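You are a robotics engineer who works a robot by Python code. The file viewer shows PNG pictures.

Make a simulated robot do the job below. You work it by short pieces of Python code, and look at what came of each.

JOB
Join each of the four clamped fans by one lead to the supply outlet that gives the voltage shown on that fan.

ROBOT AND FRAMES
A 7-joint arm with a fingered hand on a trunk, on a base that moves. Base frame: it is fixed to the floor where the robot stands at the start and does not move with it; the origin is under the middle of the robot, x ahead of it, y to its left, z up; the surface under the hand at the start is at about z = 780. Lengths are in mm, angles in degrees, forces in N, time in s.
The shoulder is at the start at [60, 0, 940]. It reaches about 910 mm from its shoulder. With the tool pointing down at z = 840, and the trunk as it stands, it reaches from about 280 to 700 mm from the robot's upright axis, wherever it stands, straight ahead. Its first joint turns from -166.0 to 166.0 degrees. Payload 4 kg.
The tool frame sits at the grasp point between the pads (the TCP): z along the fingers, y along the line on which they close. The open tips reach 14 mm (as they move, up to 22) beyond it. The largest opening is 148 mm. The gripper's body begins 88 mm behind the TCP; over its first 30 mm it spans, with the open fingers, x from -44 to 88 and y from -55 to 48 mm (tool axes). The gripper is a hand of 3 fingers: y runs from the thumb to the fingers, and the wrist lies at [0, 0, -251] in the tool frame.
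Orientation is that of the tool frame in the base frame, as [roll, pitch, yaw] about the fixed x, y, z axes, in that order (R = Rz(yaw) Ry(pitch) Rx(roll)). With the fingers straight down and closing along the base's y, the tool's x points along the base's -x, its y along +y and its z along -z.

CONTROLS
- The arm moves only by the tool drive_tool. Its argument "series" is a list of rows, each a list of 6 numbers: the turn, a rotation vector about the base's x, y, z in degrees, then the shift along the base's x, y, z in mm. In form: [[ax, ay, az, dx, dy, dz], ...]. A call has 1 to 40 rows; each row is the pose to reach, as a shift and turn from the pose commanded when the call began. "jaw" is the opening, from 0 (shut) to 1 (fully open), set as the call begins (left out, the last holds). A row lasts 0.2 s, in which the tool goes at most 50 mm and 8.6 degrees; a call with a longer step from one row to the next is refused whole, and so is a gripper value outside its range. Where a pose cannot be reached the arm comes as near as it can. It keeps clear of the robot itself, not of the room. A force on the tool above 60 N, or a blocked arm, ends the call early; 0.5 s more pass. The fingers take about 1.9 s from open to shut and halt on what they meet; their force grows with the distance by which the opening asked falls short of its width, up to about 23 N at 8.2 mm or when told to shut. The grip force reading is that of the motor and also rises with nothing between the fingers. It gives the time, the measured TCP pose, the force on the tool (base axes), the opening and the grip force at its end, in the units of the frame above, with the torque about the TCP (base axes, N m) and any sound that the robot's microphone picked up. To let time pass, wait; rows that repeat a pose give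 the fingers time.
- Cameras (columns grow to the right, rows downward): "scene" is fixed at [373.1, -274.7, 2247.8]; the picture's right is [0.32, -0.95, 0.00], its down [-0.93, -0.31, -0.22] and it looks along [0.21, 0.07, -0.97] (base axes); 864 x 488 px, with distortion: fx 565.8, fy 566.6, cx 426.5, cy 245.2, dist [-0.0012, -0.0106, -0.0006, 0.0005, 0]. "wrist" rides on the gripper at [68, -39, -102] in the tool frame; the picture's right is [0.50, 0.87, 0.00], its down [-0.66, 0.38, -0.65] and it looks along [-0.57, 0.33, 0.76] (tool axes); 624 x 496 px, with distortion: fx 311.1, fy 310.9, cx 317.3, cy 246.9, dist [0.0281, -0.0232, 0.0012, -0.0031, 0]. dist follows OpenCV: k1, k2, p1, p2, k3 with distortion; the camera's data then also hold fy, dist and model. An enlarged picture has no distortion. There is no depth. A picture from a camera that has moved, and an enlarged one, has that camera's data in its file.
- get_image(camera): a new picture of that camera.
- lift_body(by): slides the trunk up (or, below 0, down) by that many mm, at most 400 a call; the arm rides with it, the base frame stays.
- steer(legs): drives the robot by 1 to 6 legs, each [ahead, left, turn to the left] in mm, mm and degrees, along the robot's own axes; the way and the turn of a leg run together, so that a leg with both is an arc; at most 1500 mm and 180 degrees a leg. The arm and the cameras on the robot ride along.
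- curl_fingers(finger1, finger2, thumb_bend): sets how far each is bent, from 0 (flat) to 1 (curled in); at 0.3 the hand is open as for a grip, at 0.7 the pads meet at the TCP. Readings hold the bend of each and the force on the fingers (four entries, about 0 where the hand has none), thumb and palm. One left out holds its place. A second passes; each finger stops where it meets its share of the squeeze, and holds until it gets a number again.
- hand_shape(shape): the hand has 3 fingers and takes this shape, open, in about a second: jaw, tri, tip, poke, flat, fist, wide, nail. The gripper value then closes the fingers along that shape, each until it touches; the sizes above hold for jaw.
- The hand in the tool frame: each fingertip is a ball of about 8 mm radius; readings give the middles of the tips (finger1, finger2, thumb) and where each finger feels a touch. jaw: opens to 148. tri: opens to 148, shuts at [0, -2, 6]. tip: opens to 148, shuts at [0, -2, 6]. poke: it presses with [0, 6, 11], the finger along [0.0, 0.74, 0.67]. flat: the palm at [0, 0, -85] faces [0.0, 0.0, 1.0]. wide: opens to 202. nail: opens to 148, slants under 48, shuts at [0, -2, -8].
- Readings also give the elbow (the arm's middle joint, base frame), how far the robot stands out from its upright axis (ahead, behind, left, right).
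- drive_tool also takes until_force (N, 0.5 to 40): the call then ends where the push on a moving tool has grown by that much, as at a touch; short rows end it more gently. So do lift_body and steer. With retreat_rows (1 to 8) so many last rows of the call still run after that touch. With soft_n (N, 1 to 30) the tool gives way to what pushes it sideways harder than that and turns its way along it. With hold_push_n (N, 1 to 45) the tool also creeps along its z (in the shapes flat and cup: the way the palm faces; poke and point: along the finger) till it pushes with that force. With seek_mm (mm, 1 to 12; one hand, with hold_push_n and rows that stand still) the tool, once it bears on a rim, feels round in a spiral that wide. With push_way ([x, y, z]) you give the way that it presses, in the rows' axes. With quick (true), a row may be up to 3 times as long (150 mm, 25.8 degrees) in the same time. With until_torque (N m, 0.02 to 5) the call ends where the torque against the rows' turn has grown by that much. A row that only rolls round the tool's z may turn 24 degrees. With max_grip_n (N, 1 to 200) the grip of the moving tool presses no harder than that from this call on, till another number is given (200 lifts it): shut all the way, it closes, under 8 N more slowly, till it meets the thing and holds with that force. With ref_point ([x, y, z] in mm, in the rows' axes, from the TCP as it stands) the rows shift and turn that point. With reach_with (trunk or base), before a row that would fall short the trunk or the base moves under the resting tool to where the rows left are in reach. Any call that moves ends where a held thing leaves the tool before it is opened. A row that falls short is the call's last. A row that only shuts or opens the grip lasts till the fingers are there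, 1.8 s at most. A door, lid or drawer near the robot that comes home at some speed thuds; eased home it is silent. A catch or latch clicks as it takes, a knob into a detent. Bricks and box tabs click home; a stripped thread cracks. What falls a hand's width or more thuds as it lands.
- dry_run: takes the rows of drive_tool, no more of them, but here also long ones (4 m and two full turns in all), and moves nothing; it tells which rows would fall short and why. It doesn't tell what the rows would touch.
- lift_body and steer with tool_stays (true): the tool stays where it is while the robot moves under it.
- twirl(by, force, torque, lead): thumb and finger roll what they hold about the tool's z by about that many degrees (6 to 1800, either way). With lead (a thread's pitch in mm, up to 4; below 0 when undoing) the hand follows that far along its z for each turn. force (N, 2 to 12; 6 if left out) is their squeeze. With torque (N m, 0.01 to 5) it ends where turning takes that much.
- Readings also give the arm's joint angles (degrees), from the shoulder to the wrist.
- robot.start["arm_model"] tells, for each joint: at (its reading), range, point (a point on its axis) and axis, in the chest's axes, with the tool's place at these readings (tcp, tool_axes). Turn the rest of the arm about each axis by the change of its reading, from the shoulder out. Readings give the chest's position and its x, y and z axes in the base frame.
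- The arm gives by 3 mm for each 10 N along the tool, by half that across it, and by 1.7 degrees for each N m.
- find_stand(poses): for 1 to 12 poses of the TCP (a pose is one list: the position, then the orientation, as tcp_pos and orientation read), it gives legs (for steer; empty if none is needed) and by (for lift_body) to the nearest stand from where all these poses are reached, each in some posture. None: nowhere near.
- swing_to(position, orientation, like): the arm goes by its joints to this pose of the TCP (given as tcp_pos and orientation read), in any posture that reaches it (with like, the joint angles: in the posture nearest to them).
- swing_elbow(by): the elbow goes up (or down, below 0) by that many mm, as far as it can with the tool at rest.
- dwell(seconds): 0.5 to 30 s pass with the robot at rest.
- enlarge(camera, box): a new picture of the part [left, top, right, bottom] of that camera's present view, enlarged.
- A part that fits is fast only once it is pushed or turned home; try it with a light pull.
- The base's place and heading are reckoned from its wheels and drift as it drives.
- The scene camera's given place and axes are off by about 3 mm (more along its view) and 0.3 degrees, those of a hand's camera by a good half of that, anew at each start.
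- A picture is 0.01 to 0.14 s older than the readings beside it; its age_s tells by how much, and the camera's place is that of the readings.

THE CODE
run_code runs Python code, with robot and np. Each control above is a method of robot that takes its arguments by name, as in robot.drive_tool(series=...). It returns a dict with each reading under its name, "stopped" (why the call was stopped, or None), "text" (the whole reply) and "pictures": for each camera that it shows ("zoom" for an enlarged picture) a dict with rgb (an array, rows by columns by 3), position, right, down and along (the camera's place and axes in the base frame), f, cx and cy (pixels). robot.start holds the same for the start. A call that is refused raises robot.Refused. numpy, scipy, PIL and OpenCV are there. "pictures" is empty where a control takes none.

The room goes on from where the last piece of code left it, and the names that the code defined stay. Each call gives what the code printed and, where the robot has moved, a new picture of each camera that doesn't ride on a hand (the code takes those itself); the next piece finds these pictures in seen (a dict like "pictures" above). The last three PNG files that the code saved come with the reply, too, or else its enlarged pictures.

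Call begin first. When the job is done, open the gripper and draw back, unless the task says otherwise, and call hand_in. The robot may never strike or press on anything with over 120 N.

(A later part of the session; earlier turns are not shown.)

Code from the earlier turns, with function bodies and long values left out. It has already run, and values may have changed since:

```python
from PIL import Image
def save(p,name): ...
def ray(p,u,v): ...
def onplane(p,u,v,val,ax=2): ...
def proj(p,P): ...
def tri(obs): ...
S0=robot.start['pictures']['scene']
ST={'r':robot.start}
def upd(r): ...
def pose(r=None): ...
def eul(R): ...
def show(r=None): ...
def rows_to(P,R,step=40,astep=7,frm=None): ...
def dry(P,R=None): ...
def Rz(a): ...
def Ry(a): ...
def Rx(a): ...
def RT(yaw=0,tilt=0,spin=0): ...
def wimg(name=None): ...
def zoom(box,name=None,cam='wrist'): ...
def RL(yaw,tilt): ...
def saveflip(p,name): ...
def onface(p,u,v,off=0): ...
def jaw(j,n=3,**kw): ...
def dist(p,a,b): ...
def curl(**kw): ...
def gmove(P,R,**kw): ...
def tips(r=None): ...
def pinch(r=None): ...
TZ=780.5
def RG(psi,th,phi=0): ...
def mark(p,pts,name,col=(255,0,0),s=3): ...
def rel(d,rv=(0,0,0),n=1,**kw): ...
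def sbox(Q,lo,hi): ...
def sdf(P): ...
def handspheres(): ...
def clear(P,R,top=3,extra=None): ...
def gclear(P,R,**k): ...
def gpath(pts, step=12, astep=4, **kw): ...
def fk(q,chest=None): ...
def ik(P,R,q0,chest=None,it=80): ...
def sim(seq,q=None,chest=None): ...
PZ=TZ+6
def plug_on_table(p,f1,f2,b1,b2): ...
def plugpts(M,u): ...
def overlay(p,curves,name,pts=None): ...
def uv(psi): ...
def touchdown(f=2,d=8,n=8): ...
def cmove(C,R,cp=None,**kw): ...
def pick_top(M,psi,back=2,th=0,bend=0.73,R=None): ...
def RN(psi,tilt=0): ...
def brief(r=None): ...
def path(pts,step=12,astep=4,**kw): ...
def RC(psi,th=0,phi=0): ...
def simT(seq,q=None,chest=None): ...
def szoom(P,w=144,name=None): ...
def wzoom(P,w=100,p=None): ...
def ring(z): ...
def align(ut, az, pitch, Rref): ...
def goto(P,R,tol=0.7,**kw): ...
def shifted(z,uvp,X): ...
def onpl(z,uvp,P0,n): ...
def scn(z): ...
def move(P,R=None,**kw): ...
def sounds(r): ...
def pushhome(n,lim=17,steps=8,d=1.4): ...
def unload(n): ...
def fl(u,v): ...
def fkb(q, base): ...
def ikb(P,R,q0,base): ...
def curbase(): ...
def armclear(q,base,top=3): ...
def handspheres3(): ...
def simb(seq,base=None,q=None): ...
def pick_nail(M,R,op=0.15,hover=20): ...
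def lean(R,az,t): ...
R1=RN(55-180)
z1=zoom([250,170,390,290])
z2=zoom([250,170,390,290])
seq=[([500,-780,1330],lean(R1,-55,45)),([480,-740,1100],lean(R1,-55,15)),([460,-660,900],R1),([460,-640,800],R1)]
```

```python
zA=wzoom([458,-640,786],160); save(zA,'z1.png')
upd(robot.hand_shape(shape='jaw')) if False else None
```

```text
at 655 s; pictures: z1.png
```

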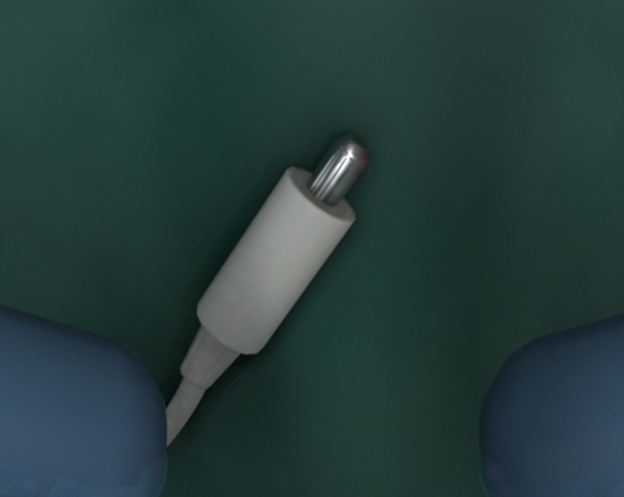

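```python
M,psi=plug_on_table(zA,(290,167),(356,217),(197,314),(254,354))
upd(robot.hand_shape(shape='jaw')); jaw(0.15,2,max_grip_n=200)
R=RN(psi-180)
def pick3(M,R,zoff,grip=6,op=0.15,off=(-2,-5),push=3):
    jaw(op,2,max_grip_n=200)
    T=M-R@np.array([*off,0]); T[2]=TZ+zoff
    r=move(T+[0,0,20],R,quiet=True,step=8,until_force=4)
    if r['stopped']: return False
    goto(T+[0,0,8],R,step=4,until_force=4)
    if ST['r']['stopped']: return False
    z1=zoom([230,150,430,310])
    touchdown(f=3,d=14,n=10); brief()
    r=upd(robot.drive_tool(series=[[0]*6]*3,jaw=0,max_grip_n=grip,hold_push_n=push)); brief()
    rel([0,0,12],n=2); brief()
    z2=zoom([230,150,430,310]); Image.fromarray(np.hstack([z1['rgb'],z2['rgb']])).save('g.png')
    ff=ST['r']['finger forces']; return min(ff[0],ff[1],ff[4])>0.8
ok=pick3(M,R,14.5)
if ok:
    z1=zoom([250,160,390,280])
    for i in range(3): upd(robot.dwell(seconds=8)); brief()
    z2=zoom([250,160,390,280]); Image.fromarray(np.hstack([z1['rgb'],z2['rgb']])).save('g2.png')
```

```text
mid [ 452.1 -642.2  786.5] psi 51.7 len 27.0
[456.5, -644.1, 795.4] F [0.2, 0.1, 1.3] w 21.7 tips [[15.5, 8.9, 5.6], [-16.9, 9.3, 5.5], [0.1, -18.9, 5.7]] ff [0.7, 0.4, 0.0, 0.1, 0.1, 0.0] touch [[15.6, 8.9, 15.7], [-13.8, 12.2, 15.0], None] STOP:stopped in row 8: the force on the tool changed by as much as was asked; the commanded pose now lies on the row's line, as far along as the tool got
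[456.4, -644.1, 795.2] F [0.3, -0.3, 4.0] w 14.3 tips [[8.3, 7.5, 3.8], [-7.4, 6.0, 3.5], [0.3, -14.8, 6.6]] ff [3.9, 3.1, 0.0, 0.0, 6.7, 0.0] touch [[8.6, 1.9, 6.3], [-7.6, 1.5, 6.3], [0.3, -10.3, 8.4]] 
[456.6, -645.0, 806.4] F [0.0, 0.9, -0.7] w 13.8 tips [[7.5, 6.9, 4.8], [-7.4, 6.0, 3.5], [0.3, -14.8, 6.6]] ff [2.7, 2.7, 0.0, 0.1, 4.2, 0.0] touch [[7.1, 1.3, 8.1], [-7.1, 0.9, 9.2], [0.1, -9.9, 7.4]] 
[456.7, -644.9, 806.2] F [-0.2, -0.8, -1.2] w 13.6 tips [[7.5, 6.9, 4.8], [-7.4, 6.0, 3.5], [0.3, -14.8, 6.6]] ff [2.5, 2.4, 0.0, 0.1, 3.6, 0.0] touch [[6.6, 1.5, 8.0], [-7.4, 1.5, 8.5], [0.0, -9.9, 8.5]] 
[456.7, -644.9, 806.2] F [0.2, 0.1, -0.3] w 13.6 tips [[7.5, 6.9, 4.8], [-7.4, 6.0, 3.5], [0.3, -14.8, 6.6]] ff [2.4, 2.4, 0.0, 0.0, 3.6, 0.1] touch [[7.0, 1.8, 8.2], [-7.3, 0.8, 7.6], [-0.1, -9.8, 8.2]] 
[456.7, -644.9, 806.2] F [0.0, -0.1, -0.6] w 13.6 tips [[7.5, 6.9, 4.8], [-7.4, 6.0, 3.5], [0.3, -14.8, 6.6]] ff [2.4, 2.4, 0.0, 0.1, 3.7, 0.0] touch [[6.6, 1.8, 7.8], [-6.8, 0.6, 8.0], [0.1, -9.9, 8.5]]
at 691 s; pictures: scene, g.png, g2.png
```

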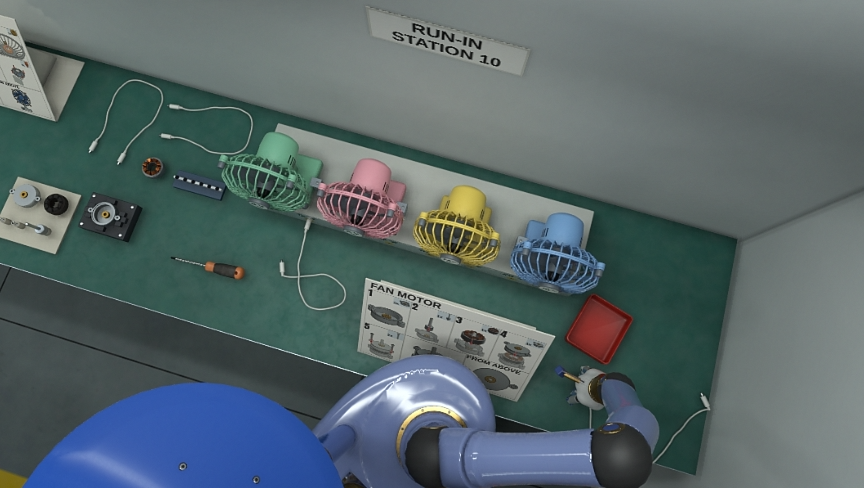

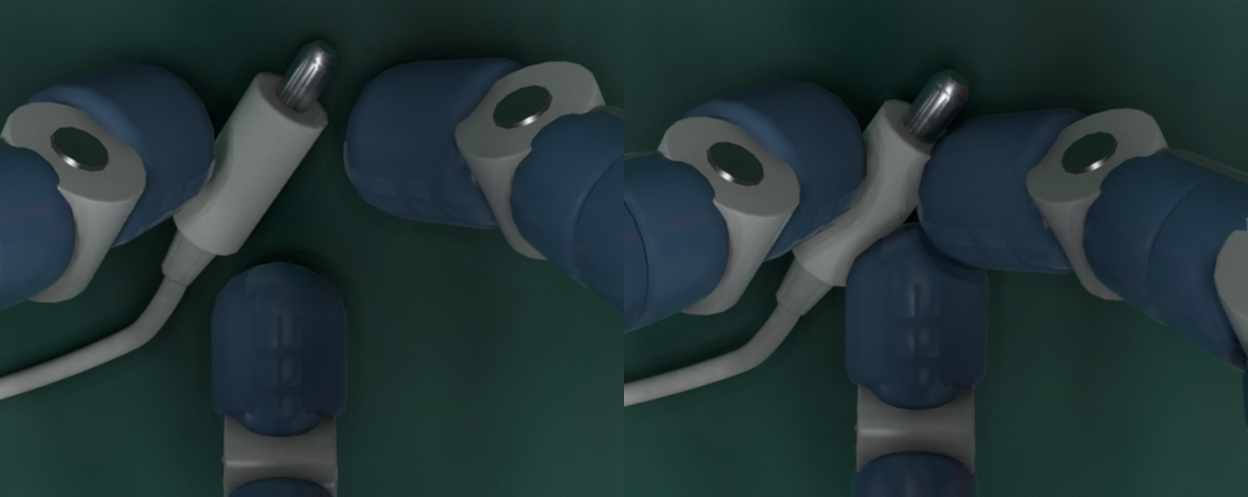

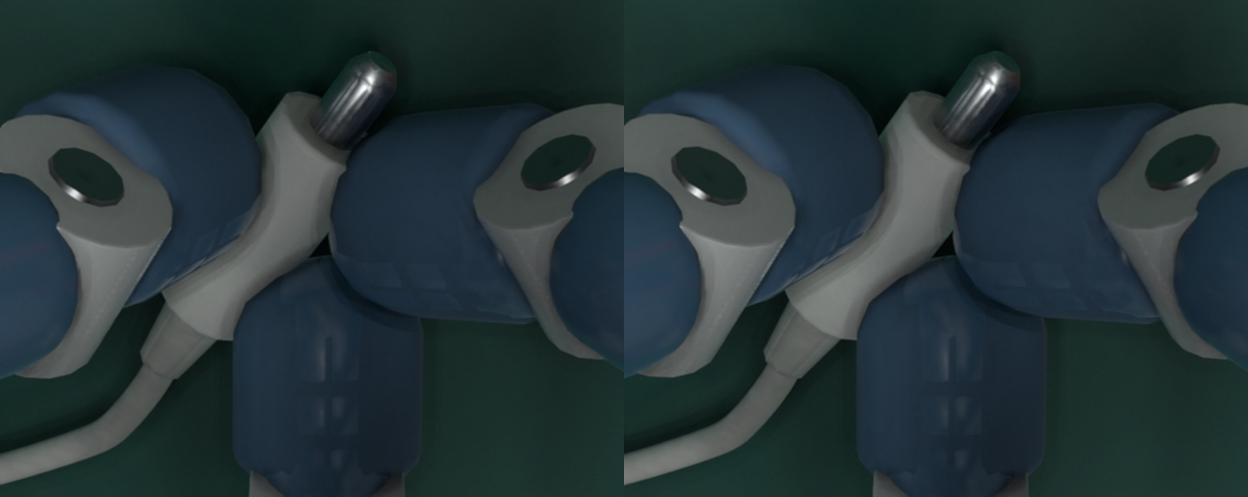

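```python
jaw(0,2,max_grip_n=8); upd(robot.dwell(seconds=1.5)); brief()
def RP(az,t): return lean(RN(az+90-180),az,t)
seq=[([460,-690,900],RP(-40,0)),([480,-760,1100],RP(-50,15)),([500,-780,1330],RP(-55,45)),([530,-720,1640],RP(-45,80))]
seq2=[([620,-450,1690],RP(-20,85)),([580,-150,1690],RP(15,85)),([510,100,1640],RP(45,75)),([490,160,1400],RP(55,45))]
simb(seq+seq2)
```

```text
[456.7, -644.9, 806.2] F [-0.2, 0.4, 0.6] w 13.6 tips [[7.5, 6.9, 4.8], [-7.4, 6.0, 3.5], [0.3, -14.8, 6.6]] ff [2.5, 2.3, 0.1, 0.1, 3.8, 0.1] touch [[6.9, 2.1, 7.8], [-7.0, 1.0, 7.7], [-0.9, -9.5, 8.7]] 
[ 460. -690.  900.] q [ 55.   38.6  27.  112.7 -29.2  35.5   6.2] err 0.0 (34, 'sign', 'cam') (40, 'sign', 'chest')
[ 480. -760. 1100.] q [ 67.3  20.   37.3 101.8 -13.3  47.7  -0.5] err 0.0 (85, 'sign', 'cam') (40, 'sign', 'chest')
[ 500. -780. 1330.] q [ 78.8  -3.   39.8  95.8  11.5  42.4 -13.6] err 0.0 (153, 'wall', 'f150') (40, 'sign', 'chest')
[ 530. -720. 1640.] q [ 74.5 -10.1  28.5  68.6  38.7  46.1 -28.7] err 0.0 (160, 'wall', 'f150') (40, 'sign', 'chest')
[ 620. -450. 1690.] q [ 61.8 -27.   26.7  70.8  55.4  55.6 -27.9] err 0.0 (240, 'wall', 'f150') (40, 'sign', 'chest')
[ 580. -150. 1690.] q [ 41.1 -38.3  25.2  70.9  70.1  66.4 -25.9] err 0.0 (328, 'wall', 'f30') (40, 'sign', 'chest')
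[ 510.  100. 1640.] q [ 39.7 -38.5  45.9  55.7  77.6  72.5 -17.9] err 0.0 (365, 'wall', 'f150') (40, 'sign', 'chest')
[ 490.  160. 1400.] q [ 36.9 -48.7  60.6  75.5  74.4  83.  -29.8] err 0.0 (298, 'cage', 'f150') (40, 'sign', 'chest')
at 693 s; pictures: scene
```

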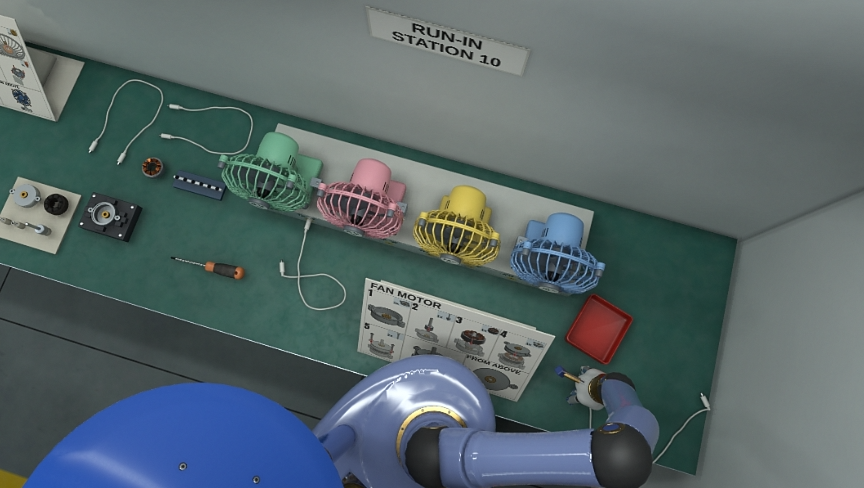

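```python
def held(): 
    ff=ST['r']['finger forces']; return min(ff[0],ff[1],ff[4])>0.7 and not ST['r']['stopped']
path(seq[:2],step=14); brief()
if held(): path(seq[2:3],step=12); brief()
z1=zoom([250,160,390,280])
if held(): path([seq[3],([620,-540,1700],RP(-27,85))],step=12); brief()
z2=zoom([250,160,390,280]); Image.fromarray(np.hstack([z1['rgb'],z2['rgb']])).save('g2.png')
```

```text
t 698.3 pos [480.3, -758.1, 1100.3] ori [165.0, 0.0, 40.2] F [0.2, -0.7, -0.6] T [0.0, 0.01, 0.01] w 12.7 gf 6.0 ff [4.2, 3.6, 0.0, 0.0, 5.1, 0.1] stop None
[66.2, 19.4, 36.0, 101.9, -12.2, 47.8, -1.6]
[480.3, -758.1, 1100.3] F [0.2, -0.7, -0.6] w 12.7 tips [[7.5, 6.9, 4.8], [-7.1, 6.0, 4.1], [0.3, -14.8, 6.6]] ff [4.2, 3.6, 0.0, 0.0, 5.1, 0.1] touch [[5.6, 2.9, 7.7], [-4.8, 3.1, 9.3], [-0.8, -10.0, 7.6]] 
ENDED EARLY 2.0248456731316558 llow a turn about the tool's z of: [180.0, -160.0]
trunk travel left (down, up): [-585.0, 5.0]
robot x, y, heading: [182.0, -303.4, -25.0]
stands out: [520.0, 340.0, 322.0, 338.0]
chest position: [180.5, -301.9, 1150.3]
chest axes: [[0.9053, -0.4248, 0.0], [0.4248, 0.9053, 0.0], [0.0, 0.0, 1.0]]
heard: thud
stopped in row 20: the held thing left the tool; the commanded pose is now the measured one
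t 703.4 pos [500.3, -782.0, 1330.1] ori [135.1, -0.1, 35.3] F [1.0, -0.5, -0.8] T [0.02, 0.03, 0.03] w 2.4 gf 0.0 ff [0.0, 0.1, 0.1, 0.0, 0.1, 0.0] stop stopped in row 20: the held thing left the tool; the commanded pose is now the measured one
[72.8, -2.3, 34.3, 94.9, 10.8, 42.8, -13.3]
[500.3, -782.0, 1330.1] F [1.0, -0.5, -0.8] w 2.4 tips [[8.1, 4.4, 6.4], [-8.3, 4.9, 6.3], [0.6, -9.4, 6.5]] ff [0.0, 0.1, 0.1, 0.0, 0.1, 0.0] touch None STOP:stopped in row 20: the held thing left the tool; the commanded pose is now the measured one
at 703 s; pictures: scene, g2.png
```

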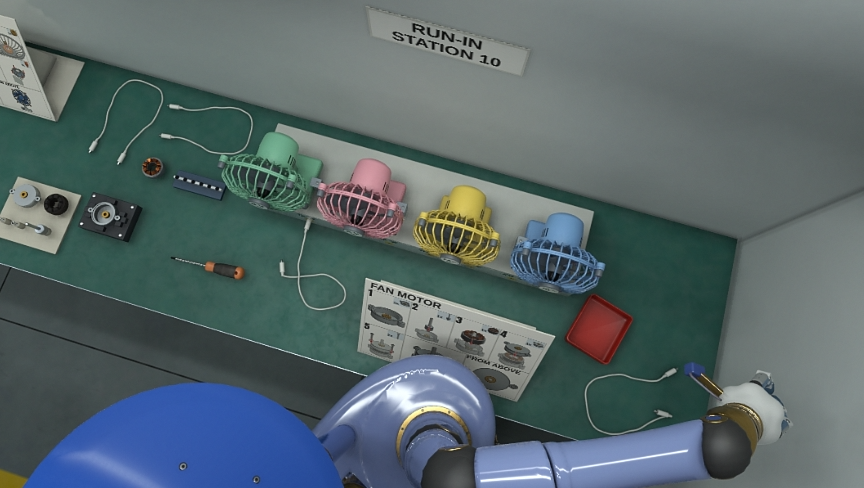

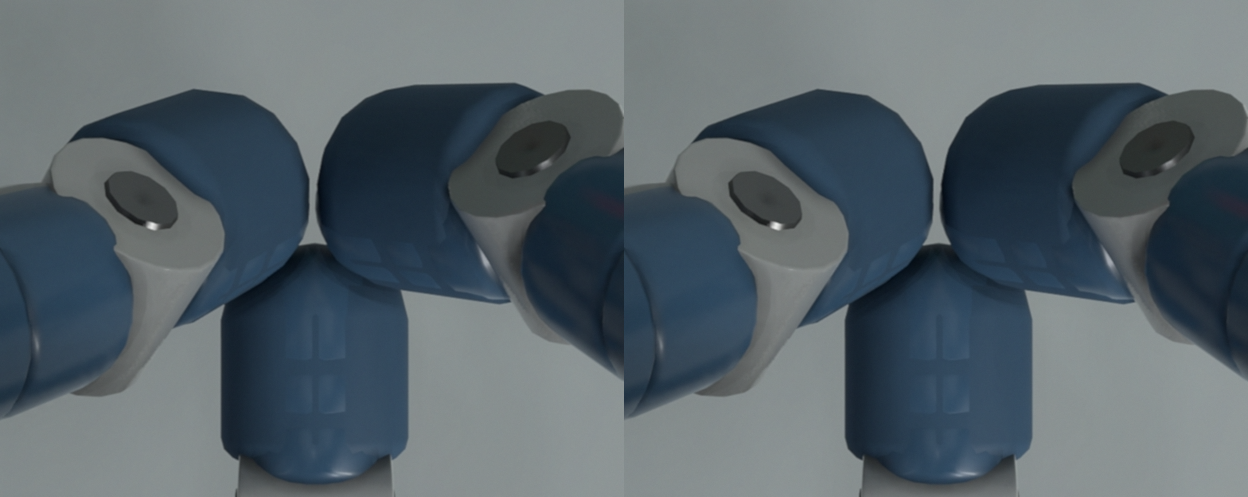

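```python
upd(robot.hand_shape(shape='nail')); jaw(0.3,2,max_grip_n=200)
path([([480,-740,1050],RP(-50,10)),([450,-600,1100],RP(-50,0))],step=25,astep=6)
zs=zoom([560,330,720,460],'z0.png',cam='scene')
print(onplane(S0,668,373,PZ),onplane(S0,662,413,PZ))
```

```text
t 711.4 pos [450.9, -599.7, 1099.1] ori [179.6, 0.1, 39.8] F [-0.4, -0.3, 0.0] T [-0.01, 0.02, -0.02] w 43.4 gf 0.0 ff [0.0, 0.1, 0.0, 0.1, 0.0, 0.0] stop None
[60.9, 2.5, 35.2, 119.0, -1.7, 58.6, 0.1]
[ 567.6 -851.5  786.5] [ 468.1 -859.3  786.5]
at 711 s; pictures: scene, z0.png
```

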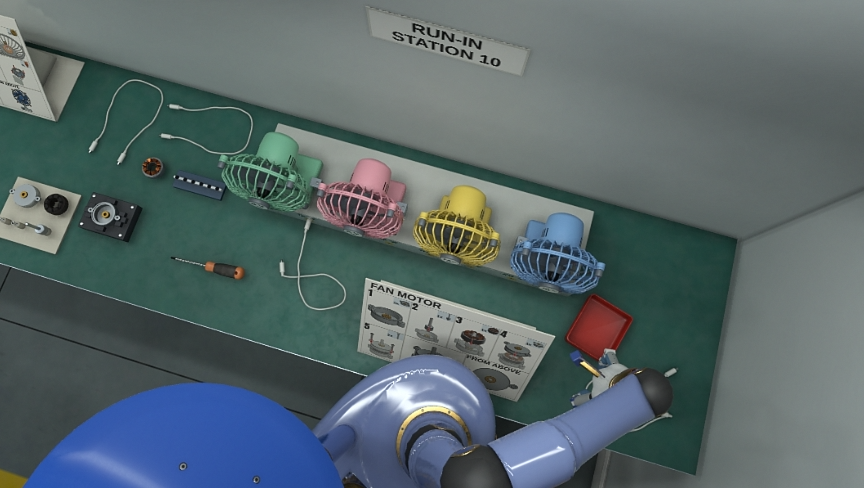

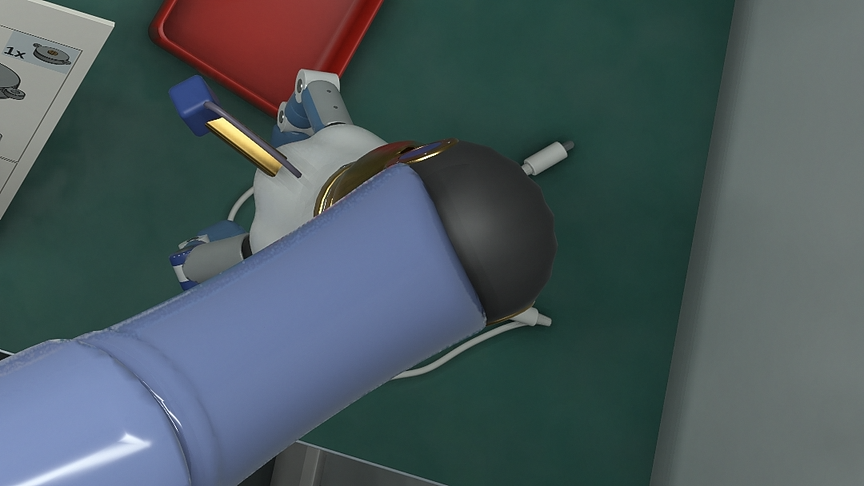

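```python
M,psi=plug_on_table(zs,(557,142),(567,157),(526,161),(536,176))
M=M+[0,8,0]
seq=[([530,-780,950],RN(psi-30)),(M+[0,0,55],RN(psi))]
simb(seq)
path(seq,step=20,astep=6)
wimg('w.png'); zA=wzoom(M,160); save(zA,'z1.png')
```

```text
mid [ 570.9 -858.2  786.5] psi -42.1 len 25.5
[ 530. -780.  950.] q [ 55.   49.8  36.9  83.1 -32.7  58.1 -53.2] err 0.0 (111, 'sign', 'f30') (39, 'sign', 'chest')
[ 570.9 -850.2  841.5] q [ 48.   74.9  38.4  52.6 -41.9  63.8 -87.5] err 0.0 (62, 'wall', 'f270') (39, 'sign', 'chest')
t 716.0 pos [569.8, -850.3, 842.8] ori [-179.8, -0.4, 137.9] F [-0.2, -0.7, -0.8] T [0.06, -0.01, 0.01] w 43.4 gf 0.1 ff [0.0, 0.0, 0.0, 0.0, 0.1, 0.1] stop None
[47.7, 74.7, 38.3, 52.6, -42.1, 64.1, -87.4]
at 716 s; pictures: scene, w.png, z1.png
```

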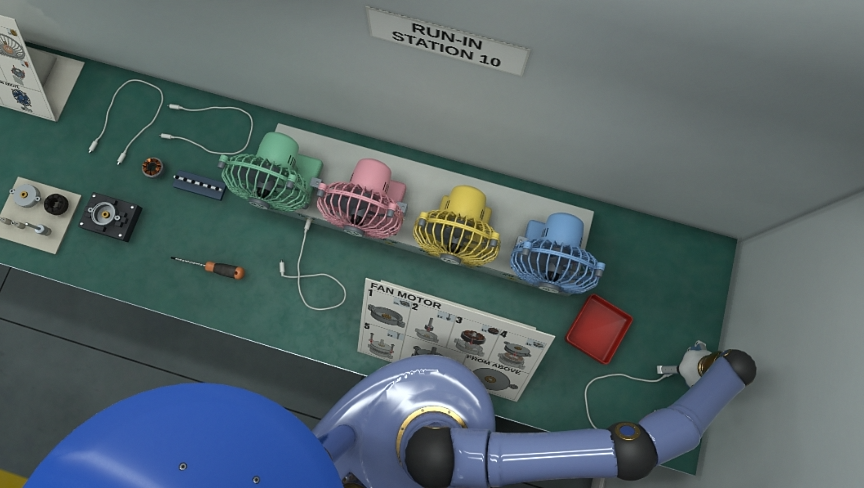

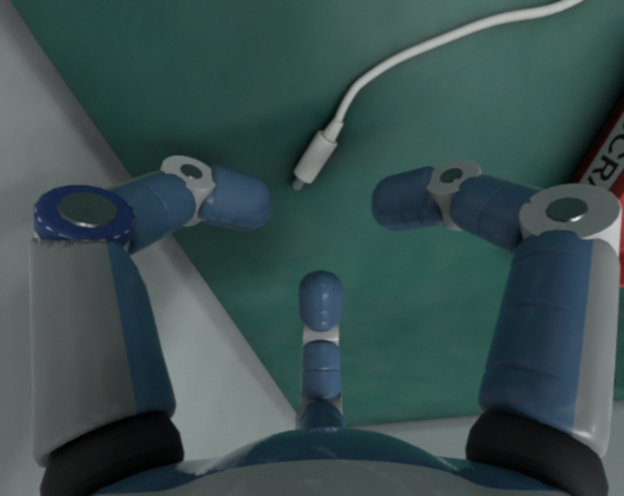

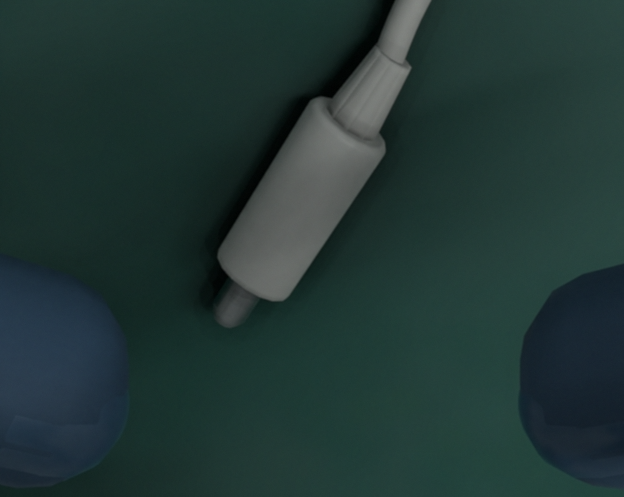

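```python
M,psi=plug_on_table(zA,(218,255),(285,299),(316,98),(386,148))
ok=pick3(M,RN(psi),0,grip=5,off=(2.8,-3)); print(ok)
```

```text
mid [ 564.2 -850.8  786.5] psi -43.6 len 26.4
[568.8, -850.5, 781.2] F [0.6, 0.4, 1.2] w 22.9 tips [[16.2, 9.6, -7.9], [-16.8, 10.5, -9.1], [-0.7, -19.8, -9.0]] ff [0.4, 0.8, 0.0, 0.0, 0.0, 0.0] touch [[16.0, 7.5, -1.6], [-15.6, 7.4, -0.3], None] STOP:stopped in row 10: the force on the tool changed by as much as was asked; the commanded pose now lies on the row's line, as far along as the tool got
[568.4, -849.7, 779.4] F [-0.4, -0.1, 2.6] w 15.5 tips [[10.5, 6.7, -9.1], [-11.9, 7.2, -8.7], [-0.3, -15.5, -9.5]] ff [2.0, 3.5, 0.0, 0.0, 6.4, 0.1] touch [[9.9, -0.2, -8.2], [-9.6, 0.4, -7.5], [0.1, -11.6, -5.5]] 
[567.3, -850.0, 790.1] F [-0.2, -0.3, 0.5] w 15.4 tips [[10.5, 6.7, -9.1], [-11.9, 7.2, -8.7], [-0.1, -17.1, -9.1]] ff [2.2, 3.3, 0.0, 0.0, 5.0, 0.1] touch [[10.8, 0.6, -8.3], [-11.4, 1.0, -8.0], [0.0, -10.6, -8.3]] 
True
at 727 s; pictures: scene, g.png
```

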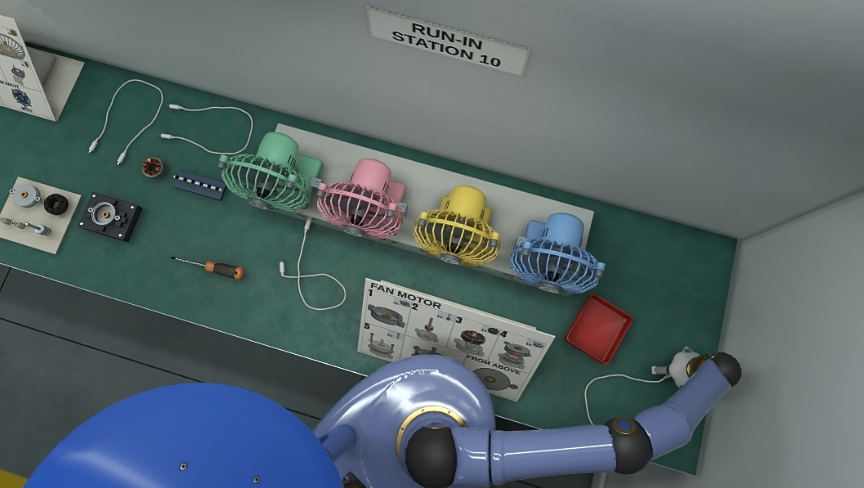

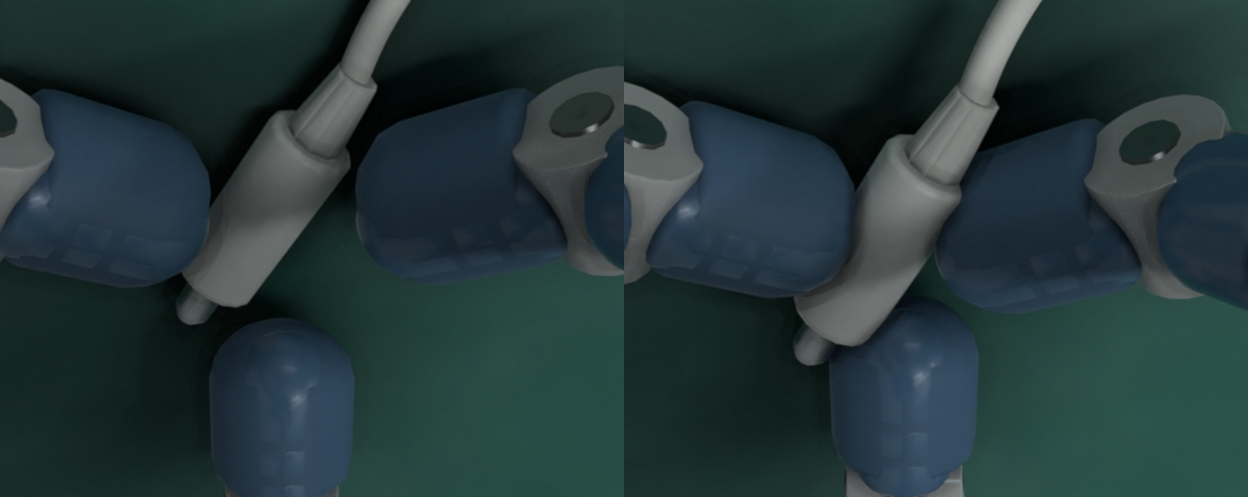

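```python
def deep():
    r=ST['r']; t=r.get('touch')
    if r['stopped'] or not t or any(x is None for x in t): return False
    return np.mean([x[2] for x in t])<-5.0
seq=[([540,-820,950],RN(-45,0)),([510,-790,1150],RN(-50,20)),([520,-770,1380],RN(-50,50))]
seq2=[([560,-650,1660],RN(-40,80)),([608,-502,1690],RN(-25,85))]
simb(seq+seq2)
path(seq,step=25,astep=5); brief()
if deep(): path(seq2,step=20,astep=4); brief()
z2=zoom([250,170,390,290],'z1.png')
```

```text
[ 540. -820.  950.] q [ 55.   57.2  40.8  70.4 -37.2  65.3 -82.3] err 0.0 (28, 'table', 'f270') (39, 'sign', 'chest')
[ 510. -790. 1150.] q [ 76.5  25.8  54.7  92.  -24.6  53.8 -82. ] err 0.0 (98, 'wall', 'body') (39, 'sign', 'chest')
[ 520. -770. 1380.] q [ 107.3   -8.9   62.1   90.7   28.9   47.2 -117.8] err 0.0 (142, 'wall', 'f270') (39, 'sign', 'chest')
[ 560. -650. 1660.] q [  94.7  -18.6   38.8   66.3   54.9   56.9 -121.3] err 0.0 (179, 'wall', 'f270') (39, 'sign', 'chest')
[ 608. -502. 1690.] q [  81.5  -27.9   29.4   69.3   67.7   61.7 -123.1] err 0.0 (304, 'wall', 'f270') (39, 'sign', 'chest')
t 732.2 pos [520.4, -769.3, 1379.7] ori [180.0, 49.4, 130.1] F [-0.1, -0.1, -0.1] T [-0.04, -0.01, -0.01] w 15.2 gf 5.1 ff [2.0, 2.9, 0.1, 0.0, 5.1, 0.0] stop None
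[106.7, -8.1, 62.5, 90.1, 27.2, 47.5, -116.6]
[520.4, -769.3, 1379.7] F [-0.1, -0.1, -0.1] w 15.2 tips [[12.1, 6.1, -7.9], [-11.9, 7.2, -8.7], [-0.1, -17.1, -9.1]] ff [2.0, 2.9, 0.1, 0.0, 5.1, 0.0] touch [[10.9, 0.2, -7.0], [-10.2, 0.6, -7.4], [0.2, -11.5, -8.4]] 
t 737.7 pos [610.1, -500.9, 1689.5] ori [176.4, 85.2, 151.4] F [0.5, -0.2, -0.1] T [0.03, -0.02, 0.01] w 16.0 gf 5.0 ff [2.0, 3.1, 0.0, 0.0, 5.0, 0.0] stop None
[80.1, -27.7, 29.6, 69.7, 66.7, 60.5, -122.7]
[610.1, -500.9, 1689.5] F [0.5, -0.2, -0.1] w 16.0 tips [[12.0, 6.4, -9.3], [-11.9, 7.2, -8.7], [0.5, -15.3, -8.8]] ff [2.0, 3.1, 0.0, 0.0, 5.0, 0.0] touch [[10.8, 0.8, -6.8], [-9.7, 0.8, -8.1], [0.0, -11.0, -7.8]]
at 738 s; pictures: scene, z1.png
```

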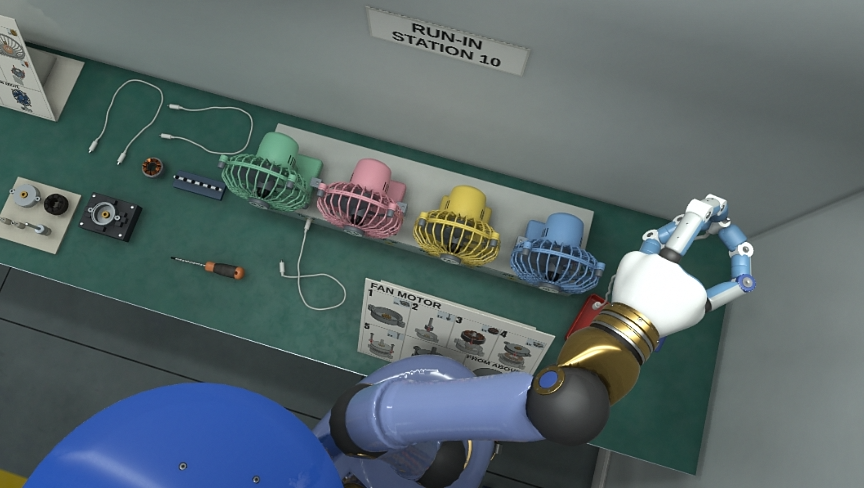

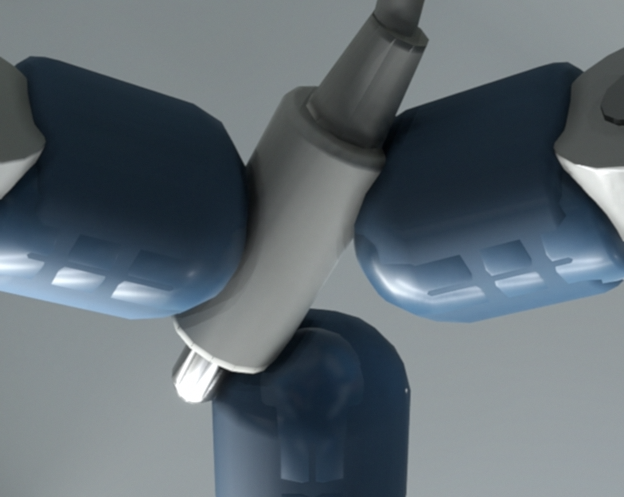

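```python
r=upd(robot.steer(legs=[[-156,27,0],[0,0,25],[-20,350,0]])); show(); brief(); print(r['robot x, y, heading'])
simb([([500,150,1500],RN(10,60)),([490,190,1380],RN(0,45))])
```

```text
t 746.7 pos [508.3, 142.1, 1689.8] ori [176.1, 85.3, 176.4] F [0.0, 0.0, 0.5] T [0.01, 0.02, 0.01] w 15.3 gf 5.1 ff [2.4, 3.0, 0.1, 0.0, 5.2, 0.0] stop None
[508.3, 142.1, 1689.8] F [0.0, 0.0, 0.5] w 15.3 tips [[12.0, 6.4, -9.3], [-11.9, 7.2, -8.7], [0.5, -15.3, -8.8]] ff [2.4, 3.0, 0.1, 0.0, 5.2, 0.0] touch [[11.8, -0.5, -7.9], [-9.7, 1.8, -8.5], [0.6, -10.9, -8.3]] 
[35.3, 138.7, 0.3]
[ 500.  150. 1500.] q [  73.2  -31.3   29.2   91.8   60.4   73.3 -136.6] err 0.0 (368, 'cage', 'f30') (121, 'table', 'chest')
[ 490.  190. 1380.] q [  77.   -43.8   38.8  104.1   53.4   73.2 -125.5] err 0.0 (293, 'cage', 'f30') (121, 'table', 'chest')
at 747 s; pictures: scene
```

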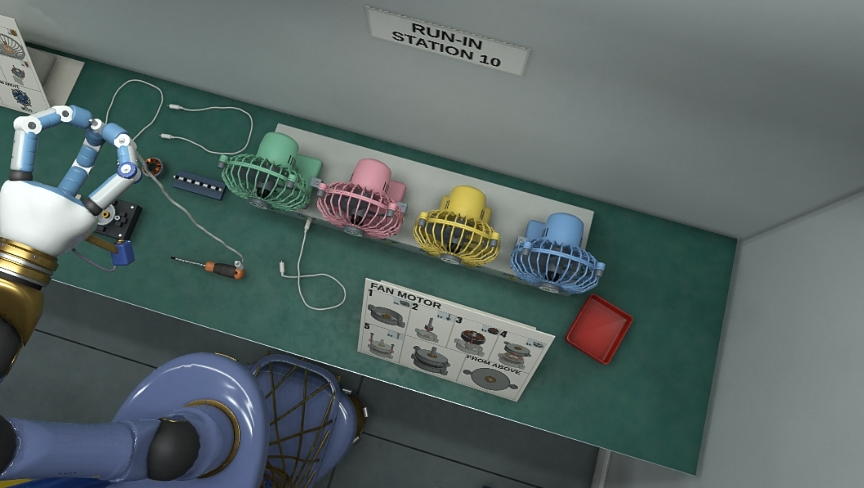

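```python
r=upd(robot.steer(legs=[[-120,-60,0]],tool_stays=True)); brief(); print(r['robot x, y, heading'],r['joint angles'])
seq=[([470,80,1500],RN(-5,50)),([440,30,1370],RN(-30,0)),([430,10,1365],RN(-130,0)),([420,0,1360],RN(-230,0))]
simb(seq)
if deep():
    path(seq,step=15,astep=8); brief()
zoom([160,200,400,400],'z1.png',cam='scene')
```

```text
[512.2, 142.0, 1688.9] F [-0.7, 0.0, -0.8] w 15.3 tips [[12.0, 6.4, -9.3], [-11.9, 7.2, -8.7], [0.5, -15.3, -8.8]] ff [2.2, 2.7, 0.0, 0.0, 5.0, 0.1] touch [[11.5, -0.3, -5.6], [-9.4, 0.9, -7.9], [-0.4, -10.3, -8.4]] 
[-79.6, 79.4, 0.3] [112.1, -25.1, 69.4, 49.1, 58.5, 52.6, -106.7]
[ 470.   80. 1500.] q [ 105.3  -26.7   63.    66.7   46.6   75.9 -110.1] err 0.0 (399, 'cage', 'f30') (207, 'table', 'chest')
[ 440.   30. 1370.] q [164.  -35.7 124.5  26.2  37.  115.  -76.6] err 95.5 (305, 'cage', 'f150') (207, 'table', 'chest')
[ 430.   10. 1365.] q [164.  -33.  121.7  35.3  33.1 115.   17.6] err 92.7 (305, 'cage', 'f150') (207, 'table', 'chest')
[ 420.    0. 1360.] q [164.  -29.7 122.6  42.5  28.1 115.  115.4] err 50.7 (308, 'cage', 'f30') (207, 'table', 'chest')
ENDED EARLY 41.44767714635415 m can: row 23 (row 23: joint 1, 6 at its end (1 is at the shoulder); short by 6.0 mm and 3.0 degrees)
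joints allow a turn about the tool's z of: [250.0, -90.0]
trunk travel left (down, up): [-585.0, 5.0]
robot x, y, heading: [-79.5, 79.4, 0.3]
stands out: [588.0, 348.0, 326.0, 318.0]
chest position: [-80.7, 79.4, 1151.1]
chest axes: [[1.0, 0.0031, 0.0], [-0.0031, 1.0, -0.0001], [0.0, 0.0001, 1.0]]
t 760.3 pos [442.9, 37.0, 1388.9] ori [178.3, 7.8, 153.4] F [0.3, -0.8, 0.2] T [0.0, -0.02, 0.0] w 15.0 gf 4.7 ff [2.7, 2.7, 0.0, 0.0, 4.8, 0.0] stop None
[163.4, -29.2, 126.3, 35.2, 28.3, 115.2, -80.3]
[442.9, 37.0, 1388.9] F [0.3, -0.8, 0.2] w 15.0 tips [[12.4, 7.1, -9.3], [-11.9, 7.2, -8.7], [0.5, -15.3, -8.8]] ff [2.7, 2.7, 0.0, 0.0, 4.8, 0.0] touch [[10.7, -0.4, -1.9], [-9.4, 1.8, -6.7], [2.4, -10.0, -4.2]]
at 761 s; pictures: scene, z1.png
```

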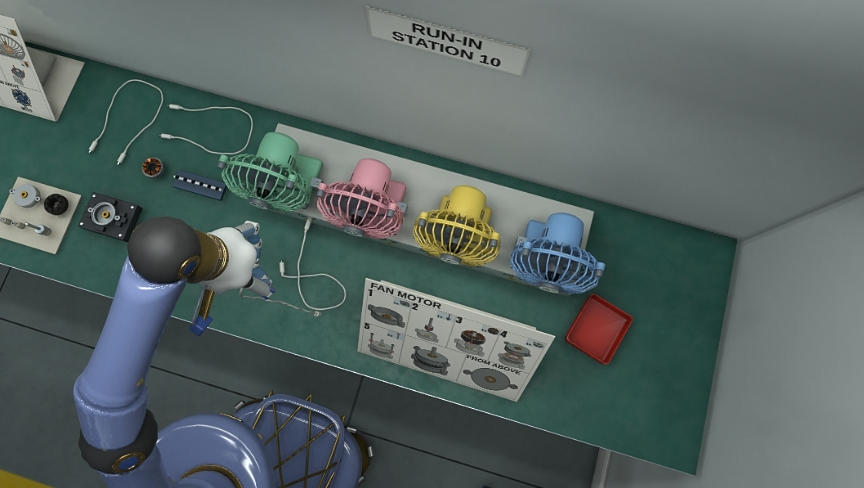

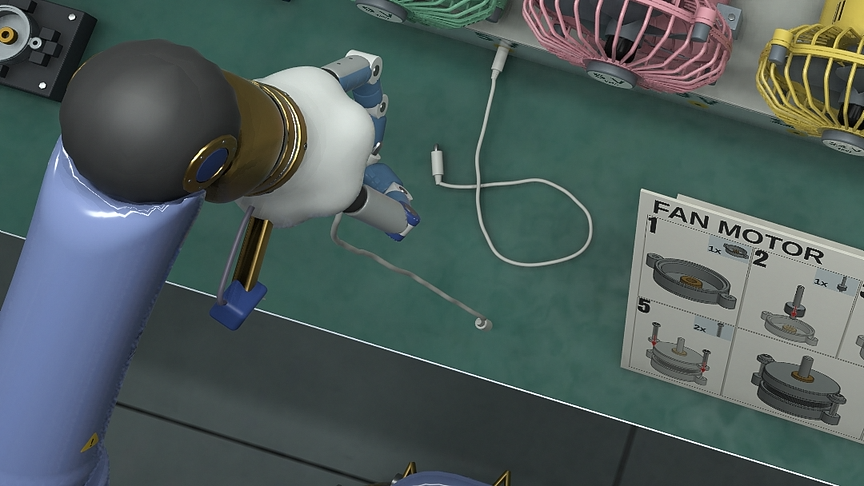

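```python
seq=[([480,50,1340],RN(-10,10)),([500,100,1200],RN(10,5)),([510,150,1050],RN(20,0))]
simb(seq)
path(seq,step=25,astep=6); brief()
zoom([160,200,400,400],'z1.png',cam='scene')
simb([([530,215,800],RN(20,0))])
```

```text
[ 480.   50. 1340.] q [157.3 -28.3 128.1  48.2  24.7 101.6 -95.8] err 0.0 (265, 'cage', 'f150') (208, 'table', 'chest')
[ 500.  100. 1200.] q [ 150.1  -30.4  133.9   70.3   23.4   83.1 -112.7] err 0.0 (158, 'cage', 'f150') (208, 'table', 'chest')
[ 510.  150. 1050.] q [ 148.4  -41.3  140.5   79.    26.7   69.1 -120. ] err 0.0 (67, 'cage', 'f150') (188, 'cage', 'fore')
t 767.6 pos [511.6, 150.8, 1050.7] ori [-179.7, -0.2, -160.0] F [-0.5, 0.0, -0.7] T [-0.03, -0.02, -0.01] w 14.9 gf 5.2 ff [2.5, 2.4, 0.0, 0.0, 4.2, 0.0] stop None
[139.5, -48.7, 122.3, 78.2, 40.7, 75.0, -128.1]
[511.6, 150.8, 1050.7] F [-0.5, 0.0, -0.7] w 14.9 tips [[11.9, 5.4, -7.5], [-11.9, 7.2, -8.7], [0.5, -15.3, -8.8]] ff [2.5, 2.4, 0.0, 0.0, 4.2, 0.0] touch [[10.0, -0.6, -2.3], [-8.9, 2.1, -7.6], [2.4, -10.4, -4.6]] 
[530. 215. 800.] q [ 142.4  -73.9  136.    72.4   54.7   54.9 -126. ] err 0.0 (21, 'table', 'f150') (44, 'cage', 'fore')
at 768 s; pictures: scene, z1.png
```

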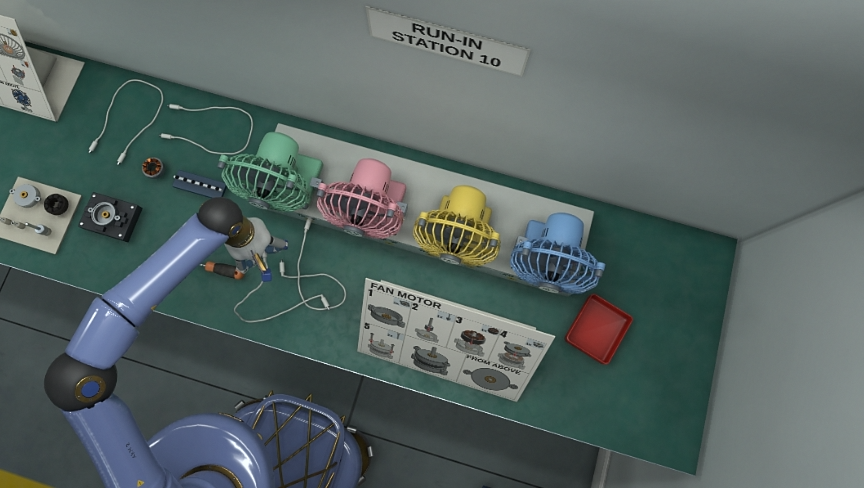

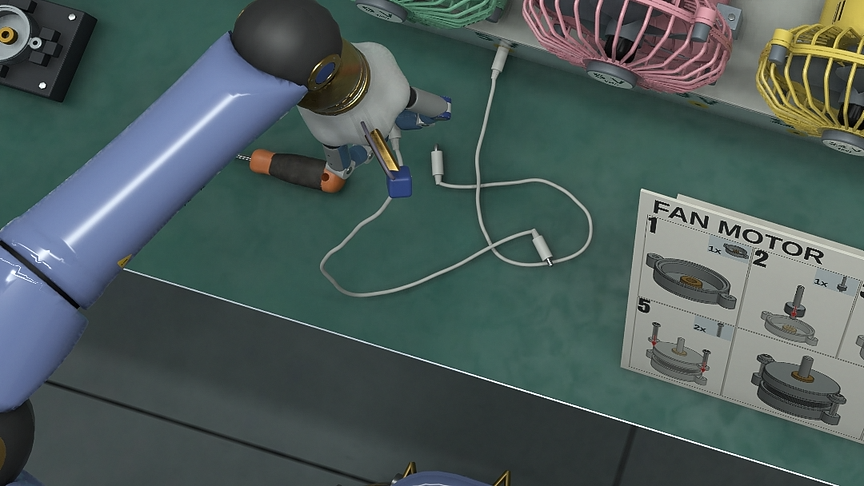

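```python
r=move([540,228,1000],RN(20),step=25)
r=upd(robot.lift_body(by=-200)); brief()
touchdown(f=2,d=24,n=10); brief()
jaw(0.2,3,max_grip_n=200); rel([-10,0,80],n=3)
move([420,150,1050],RN(0),step=25)
b=curbase(); q,e=ikb([420,150,1050],RN(-40),[-10,20,0,80,0,80,-40],b); print(q,e,b)
r=upd(robot.swing_to(position=[420,150,1050],orientation=list(map(float,eul(RN(-40)))),like=list(map(float,q)))); show(); print(r['joint angles'])
zoom([160,200,400,400],'z1.png',cam='scene')
```

```text
t 768.8 pos [539.3, 228.4, 999.8] ori [-180.0, 0.2, -160.2] F [0.9, 0.4, -1.2] T [0.0, 0.02, 0.0] w 14.9 gf 5.7 ff [2.7, 2.4, 0.1, 0.0, 4.3, 0.0] stop None
[538.9, 227.0, 800.2] F [-0.3, -1.3, 0.2] w 14.9 tips [[11.9, 5.4, -7.5], [-11.9, 7.2, -8.7], [0.5, -15.3, -8.8]] ff [2.7, 2.2, 0.1, 0.1, 4.4, 0.0] touch [[9.7, 0.7, -2.1], [-9.1, 1.1, -6.7], [2.5, -9.7, -5.6]] 
[540.3, 228.6, 781.7] F [-0.1, 0.5, 0.2] w 15.0 tips [[10.1, 7.6, -9.1], [-11.9, 7.2, -8.7], [0.7, -14.9, -10.5]] ff [3.1, 2.3, 0.0, 0.0, 4.7, 0.0] touch [[8.7, -0.4, -4.4], [-10.2, 1.2, -6.8], [2.5, -10.1, -6.1]] STOP:stopped in row 10: the force on the tool changed by as much as was asked; the commanded pose now lies on the row's line, as far along as the tool got
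t 779.7 pos [420.1, 150.0, 1047.0] ori [-180.0, -0.1, -179.8] F [0.2, -0.4, 0.4] T [0.0, 0.0, -0.03] w 28.6 gf 0.0 ff [0.0, 0.0, 0.0, 0.0, 0.0, 0.0] stop None
[ -9.1  15.1  -0.4  75.3   0.1  89.6 -40.9] 0.0006325459917095657 (-81.0, 78.8, 0.3, 950.9)
t 783.5 pos [418.9, 149.7, 1049.2] ori [179.9, 0.0, 139.9] F [0.5, 0.2, 0.5] T [-0.02, -0.02, -0.01] w 28.6 gf 0.0 ff [0.0, 0.1, 0.0, 0.1, 0.0, 0.0] stop None
[-7.6, 15.1, 1.6, 75.5, -0.3, 89.3, -40.6]
at 783 s; pictures: scene, z1.png
```

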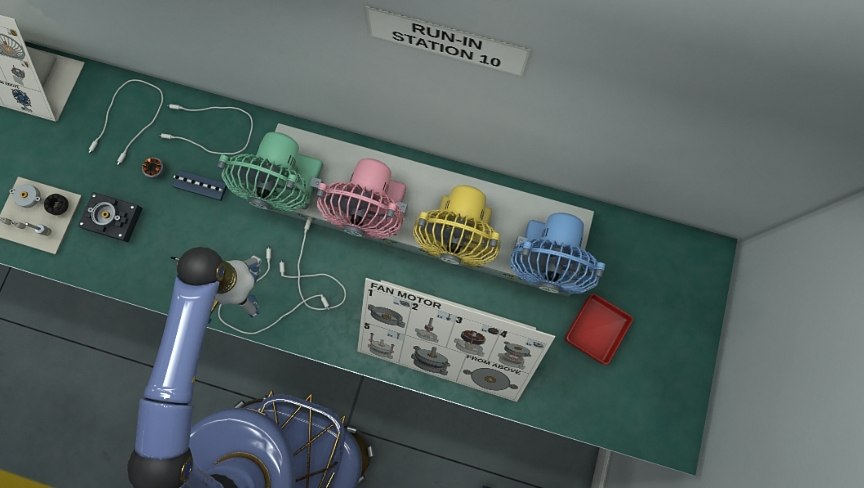

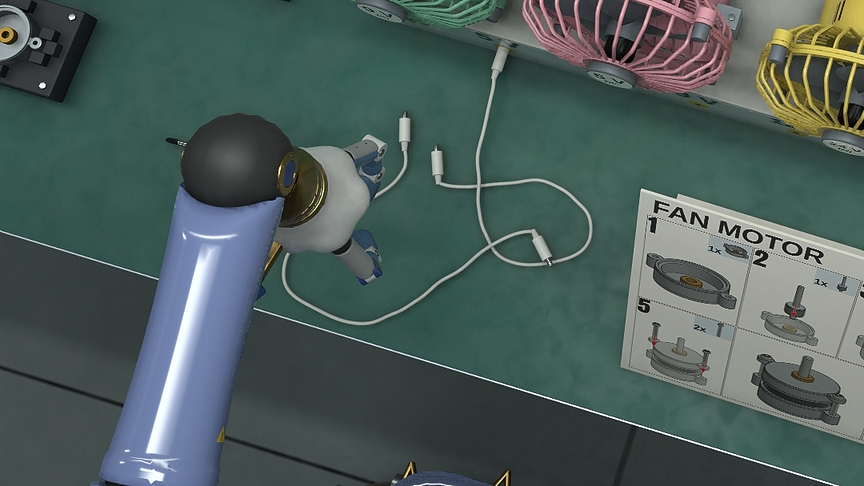

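```python
def wz(P,w=100):
    p=wimg(); z=wzoom(P,w,p); return z,pose()
H6=np.array([654.1,30.6,809.5]); cal=[]
CAM=np.array([68,-39,-102.])
upd(robot.hand_shape(shape='nail')); jaw(0.3,2)
views=[([540,60,900],RC(0,50)),([560,40,880],RC(-15,60,30)),([550,70,890],RC(-20,55,-30)),([540,60,900],RC(-10,50)@Rz(60)),([540,60,900],RC(-10,45)@Rz(120)),([545,80,900],RC(-25,40)@Rz(170)),([540,70,920],RC(-15,30)@Rz(100)),([560,90,880],RC(-35,55)@Rz(30)),([520,60,920],RC(-10,45)@Rz(-40))]
for P,R in views: print(clear(np.array(P,float),R,2))
simb([([480,100,960],RC(-60,20))]+views)
```

```text
[(77, 'cage', 'f30'), (98, 'sign', 'p150')]
[(65, 'table', 'f150'), (69, 'cage', 'f30')]
[(67, 'cage', 'f30'), (79, 'table', 'f270')]
[(88, 'cage', 'f270'), (96, 'table', 'f150')]
[(62, 'sign', 'cam'), (71, 'cage', 'f270')]
[(65, 'cage', 'f150'), (103, 'fanbase', 'f150')]
[(56, 'cage', 'f270'), (81, 'sign', 'cam')]
[(49, 'cage', 'cam'), (76, 'table', 'f150')]
[(92, 'sign', 'f150'), (96, 'cage', 'f30')]
[480. 100. 960.] q [-26.7  20.7 -20.2  87.3 -12.6  66.1 132.9] err 0.0 (58, 'cage', 'cam') (167, 'cage', 'fore')
[540.  60. 900.] q [ -8.3  14.7 -12.9 121.7 -39.8  -7.9  99.5] err 0.0 (59, 'cage', 'cam') (158, 'sign', 'fore')
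[560.  40. 880.] q [ -7.   23.3 -16.1 127.  -18.2 -35.9 110.6] err 0.0 (65, 'table', 'f150') (130, 'sign', 'fore')
[550.  70. 890.] q [-71.2  58.9 -77.6 112.5  28.8  10.2  63.1] err 0.0 (67, 'cage', 'f30') (141, 'sign', 'fore')
[540.  60. 900.] q [-18.7  15.5 -18.9 121.1  45.9  -7.   85. ] err 0.0 (59, 'cage', 'cam') (169, 'table', 'chest')
[540.  60. 900.] q [-50.   24.8 -58.2 117.1  74.7  11.9 123.8] err 0.0 (62, 'sign', 'cam') (169, 'table', 'chest')
[545.  80. 900.] q [ -63.2   78.  -103.9  107.8   90.    62.3  172. ] err 174.2 (64, 'sign', 'cam') (169, 'table', 'chest')
[540.  70. 920.] q [ -55.9   68.8 -102.4  100.5   83.4   72.4  125.3] err 144.5 (56, 'cage', 'f270') (169, 'table', 'chest')
[560.  90. 880.] q [ -70.    89.8 -101.6  110.    91.5   46.1   83.1] err 0.0 (49, 'cage', 'cam') (169, 'table', 'chest')
[520.  60. 920.] q [ -60.5   81.8 -110.4  119.7  107.8   75.1  -33. ] err 0.0 (52, 'cage', 'cam') (169, 'table', 'chest')
at 787 s; pictures: scene
```

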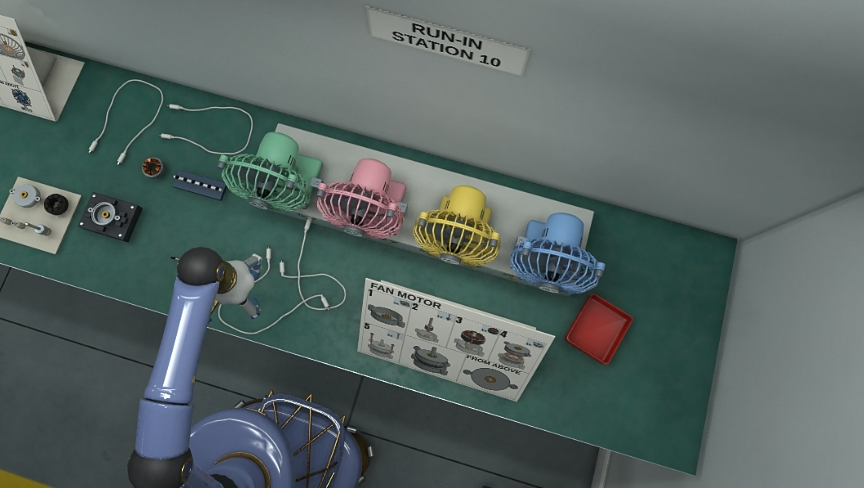

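```python
ims=[];cal=[]
for yaw in (40,-50,-140,-225):
    move([495,160,850],RN(yaw),step=25,astep=8,quiet=True); upd(robot.dwell(seconds=0.5))
    z,ps=wz([522,163,786],130); cal.append((z,ps)); ims.append(z['rgb']); print(ST['r']['joint angles'])
Image.fromarray(np.vstack([np.hstack(ims[:2]),np.hstack(ims[2:])])).save('h.png')
```

```text
[-0.8, 34.5, 12.0, 82.0, -7.5, 64.5, -115.8]
[-12.9, 33.9, -6.2, 82.7, 3.6, 63.9, -33.8]
[-26.0, 35.9, -26.2, 82.8, 16.6, 65.1, 47.3]
[-36.9, 41.3, -45.1, 82.1, 30.1, 69.4, 123.3]
at 800 s; pictures: scene, h.png
```

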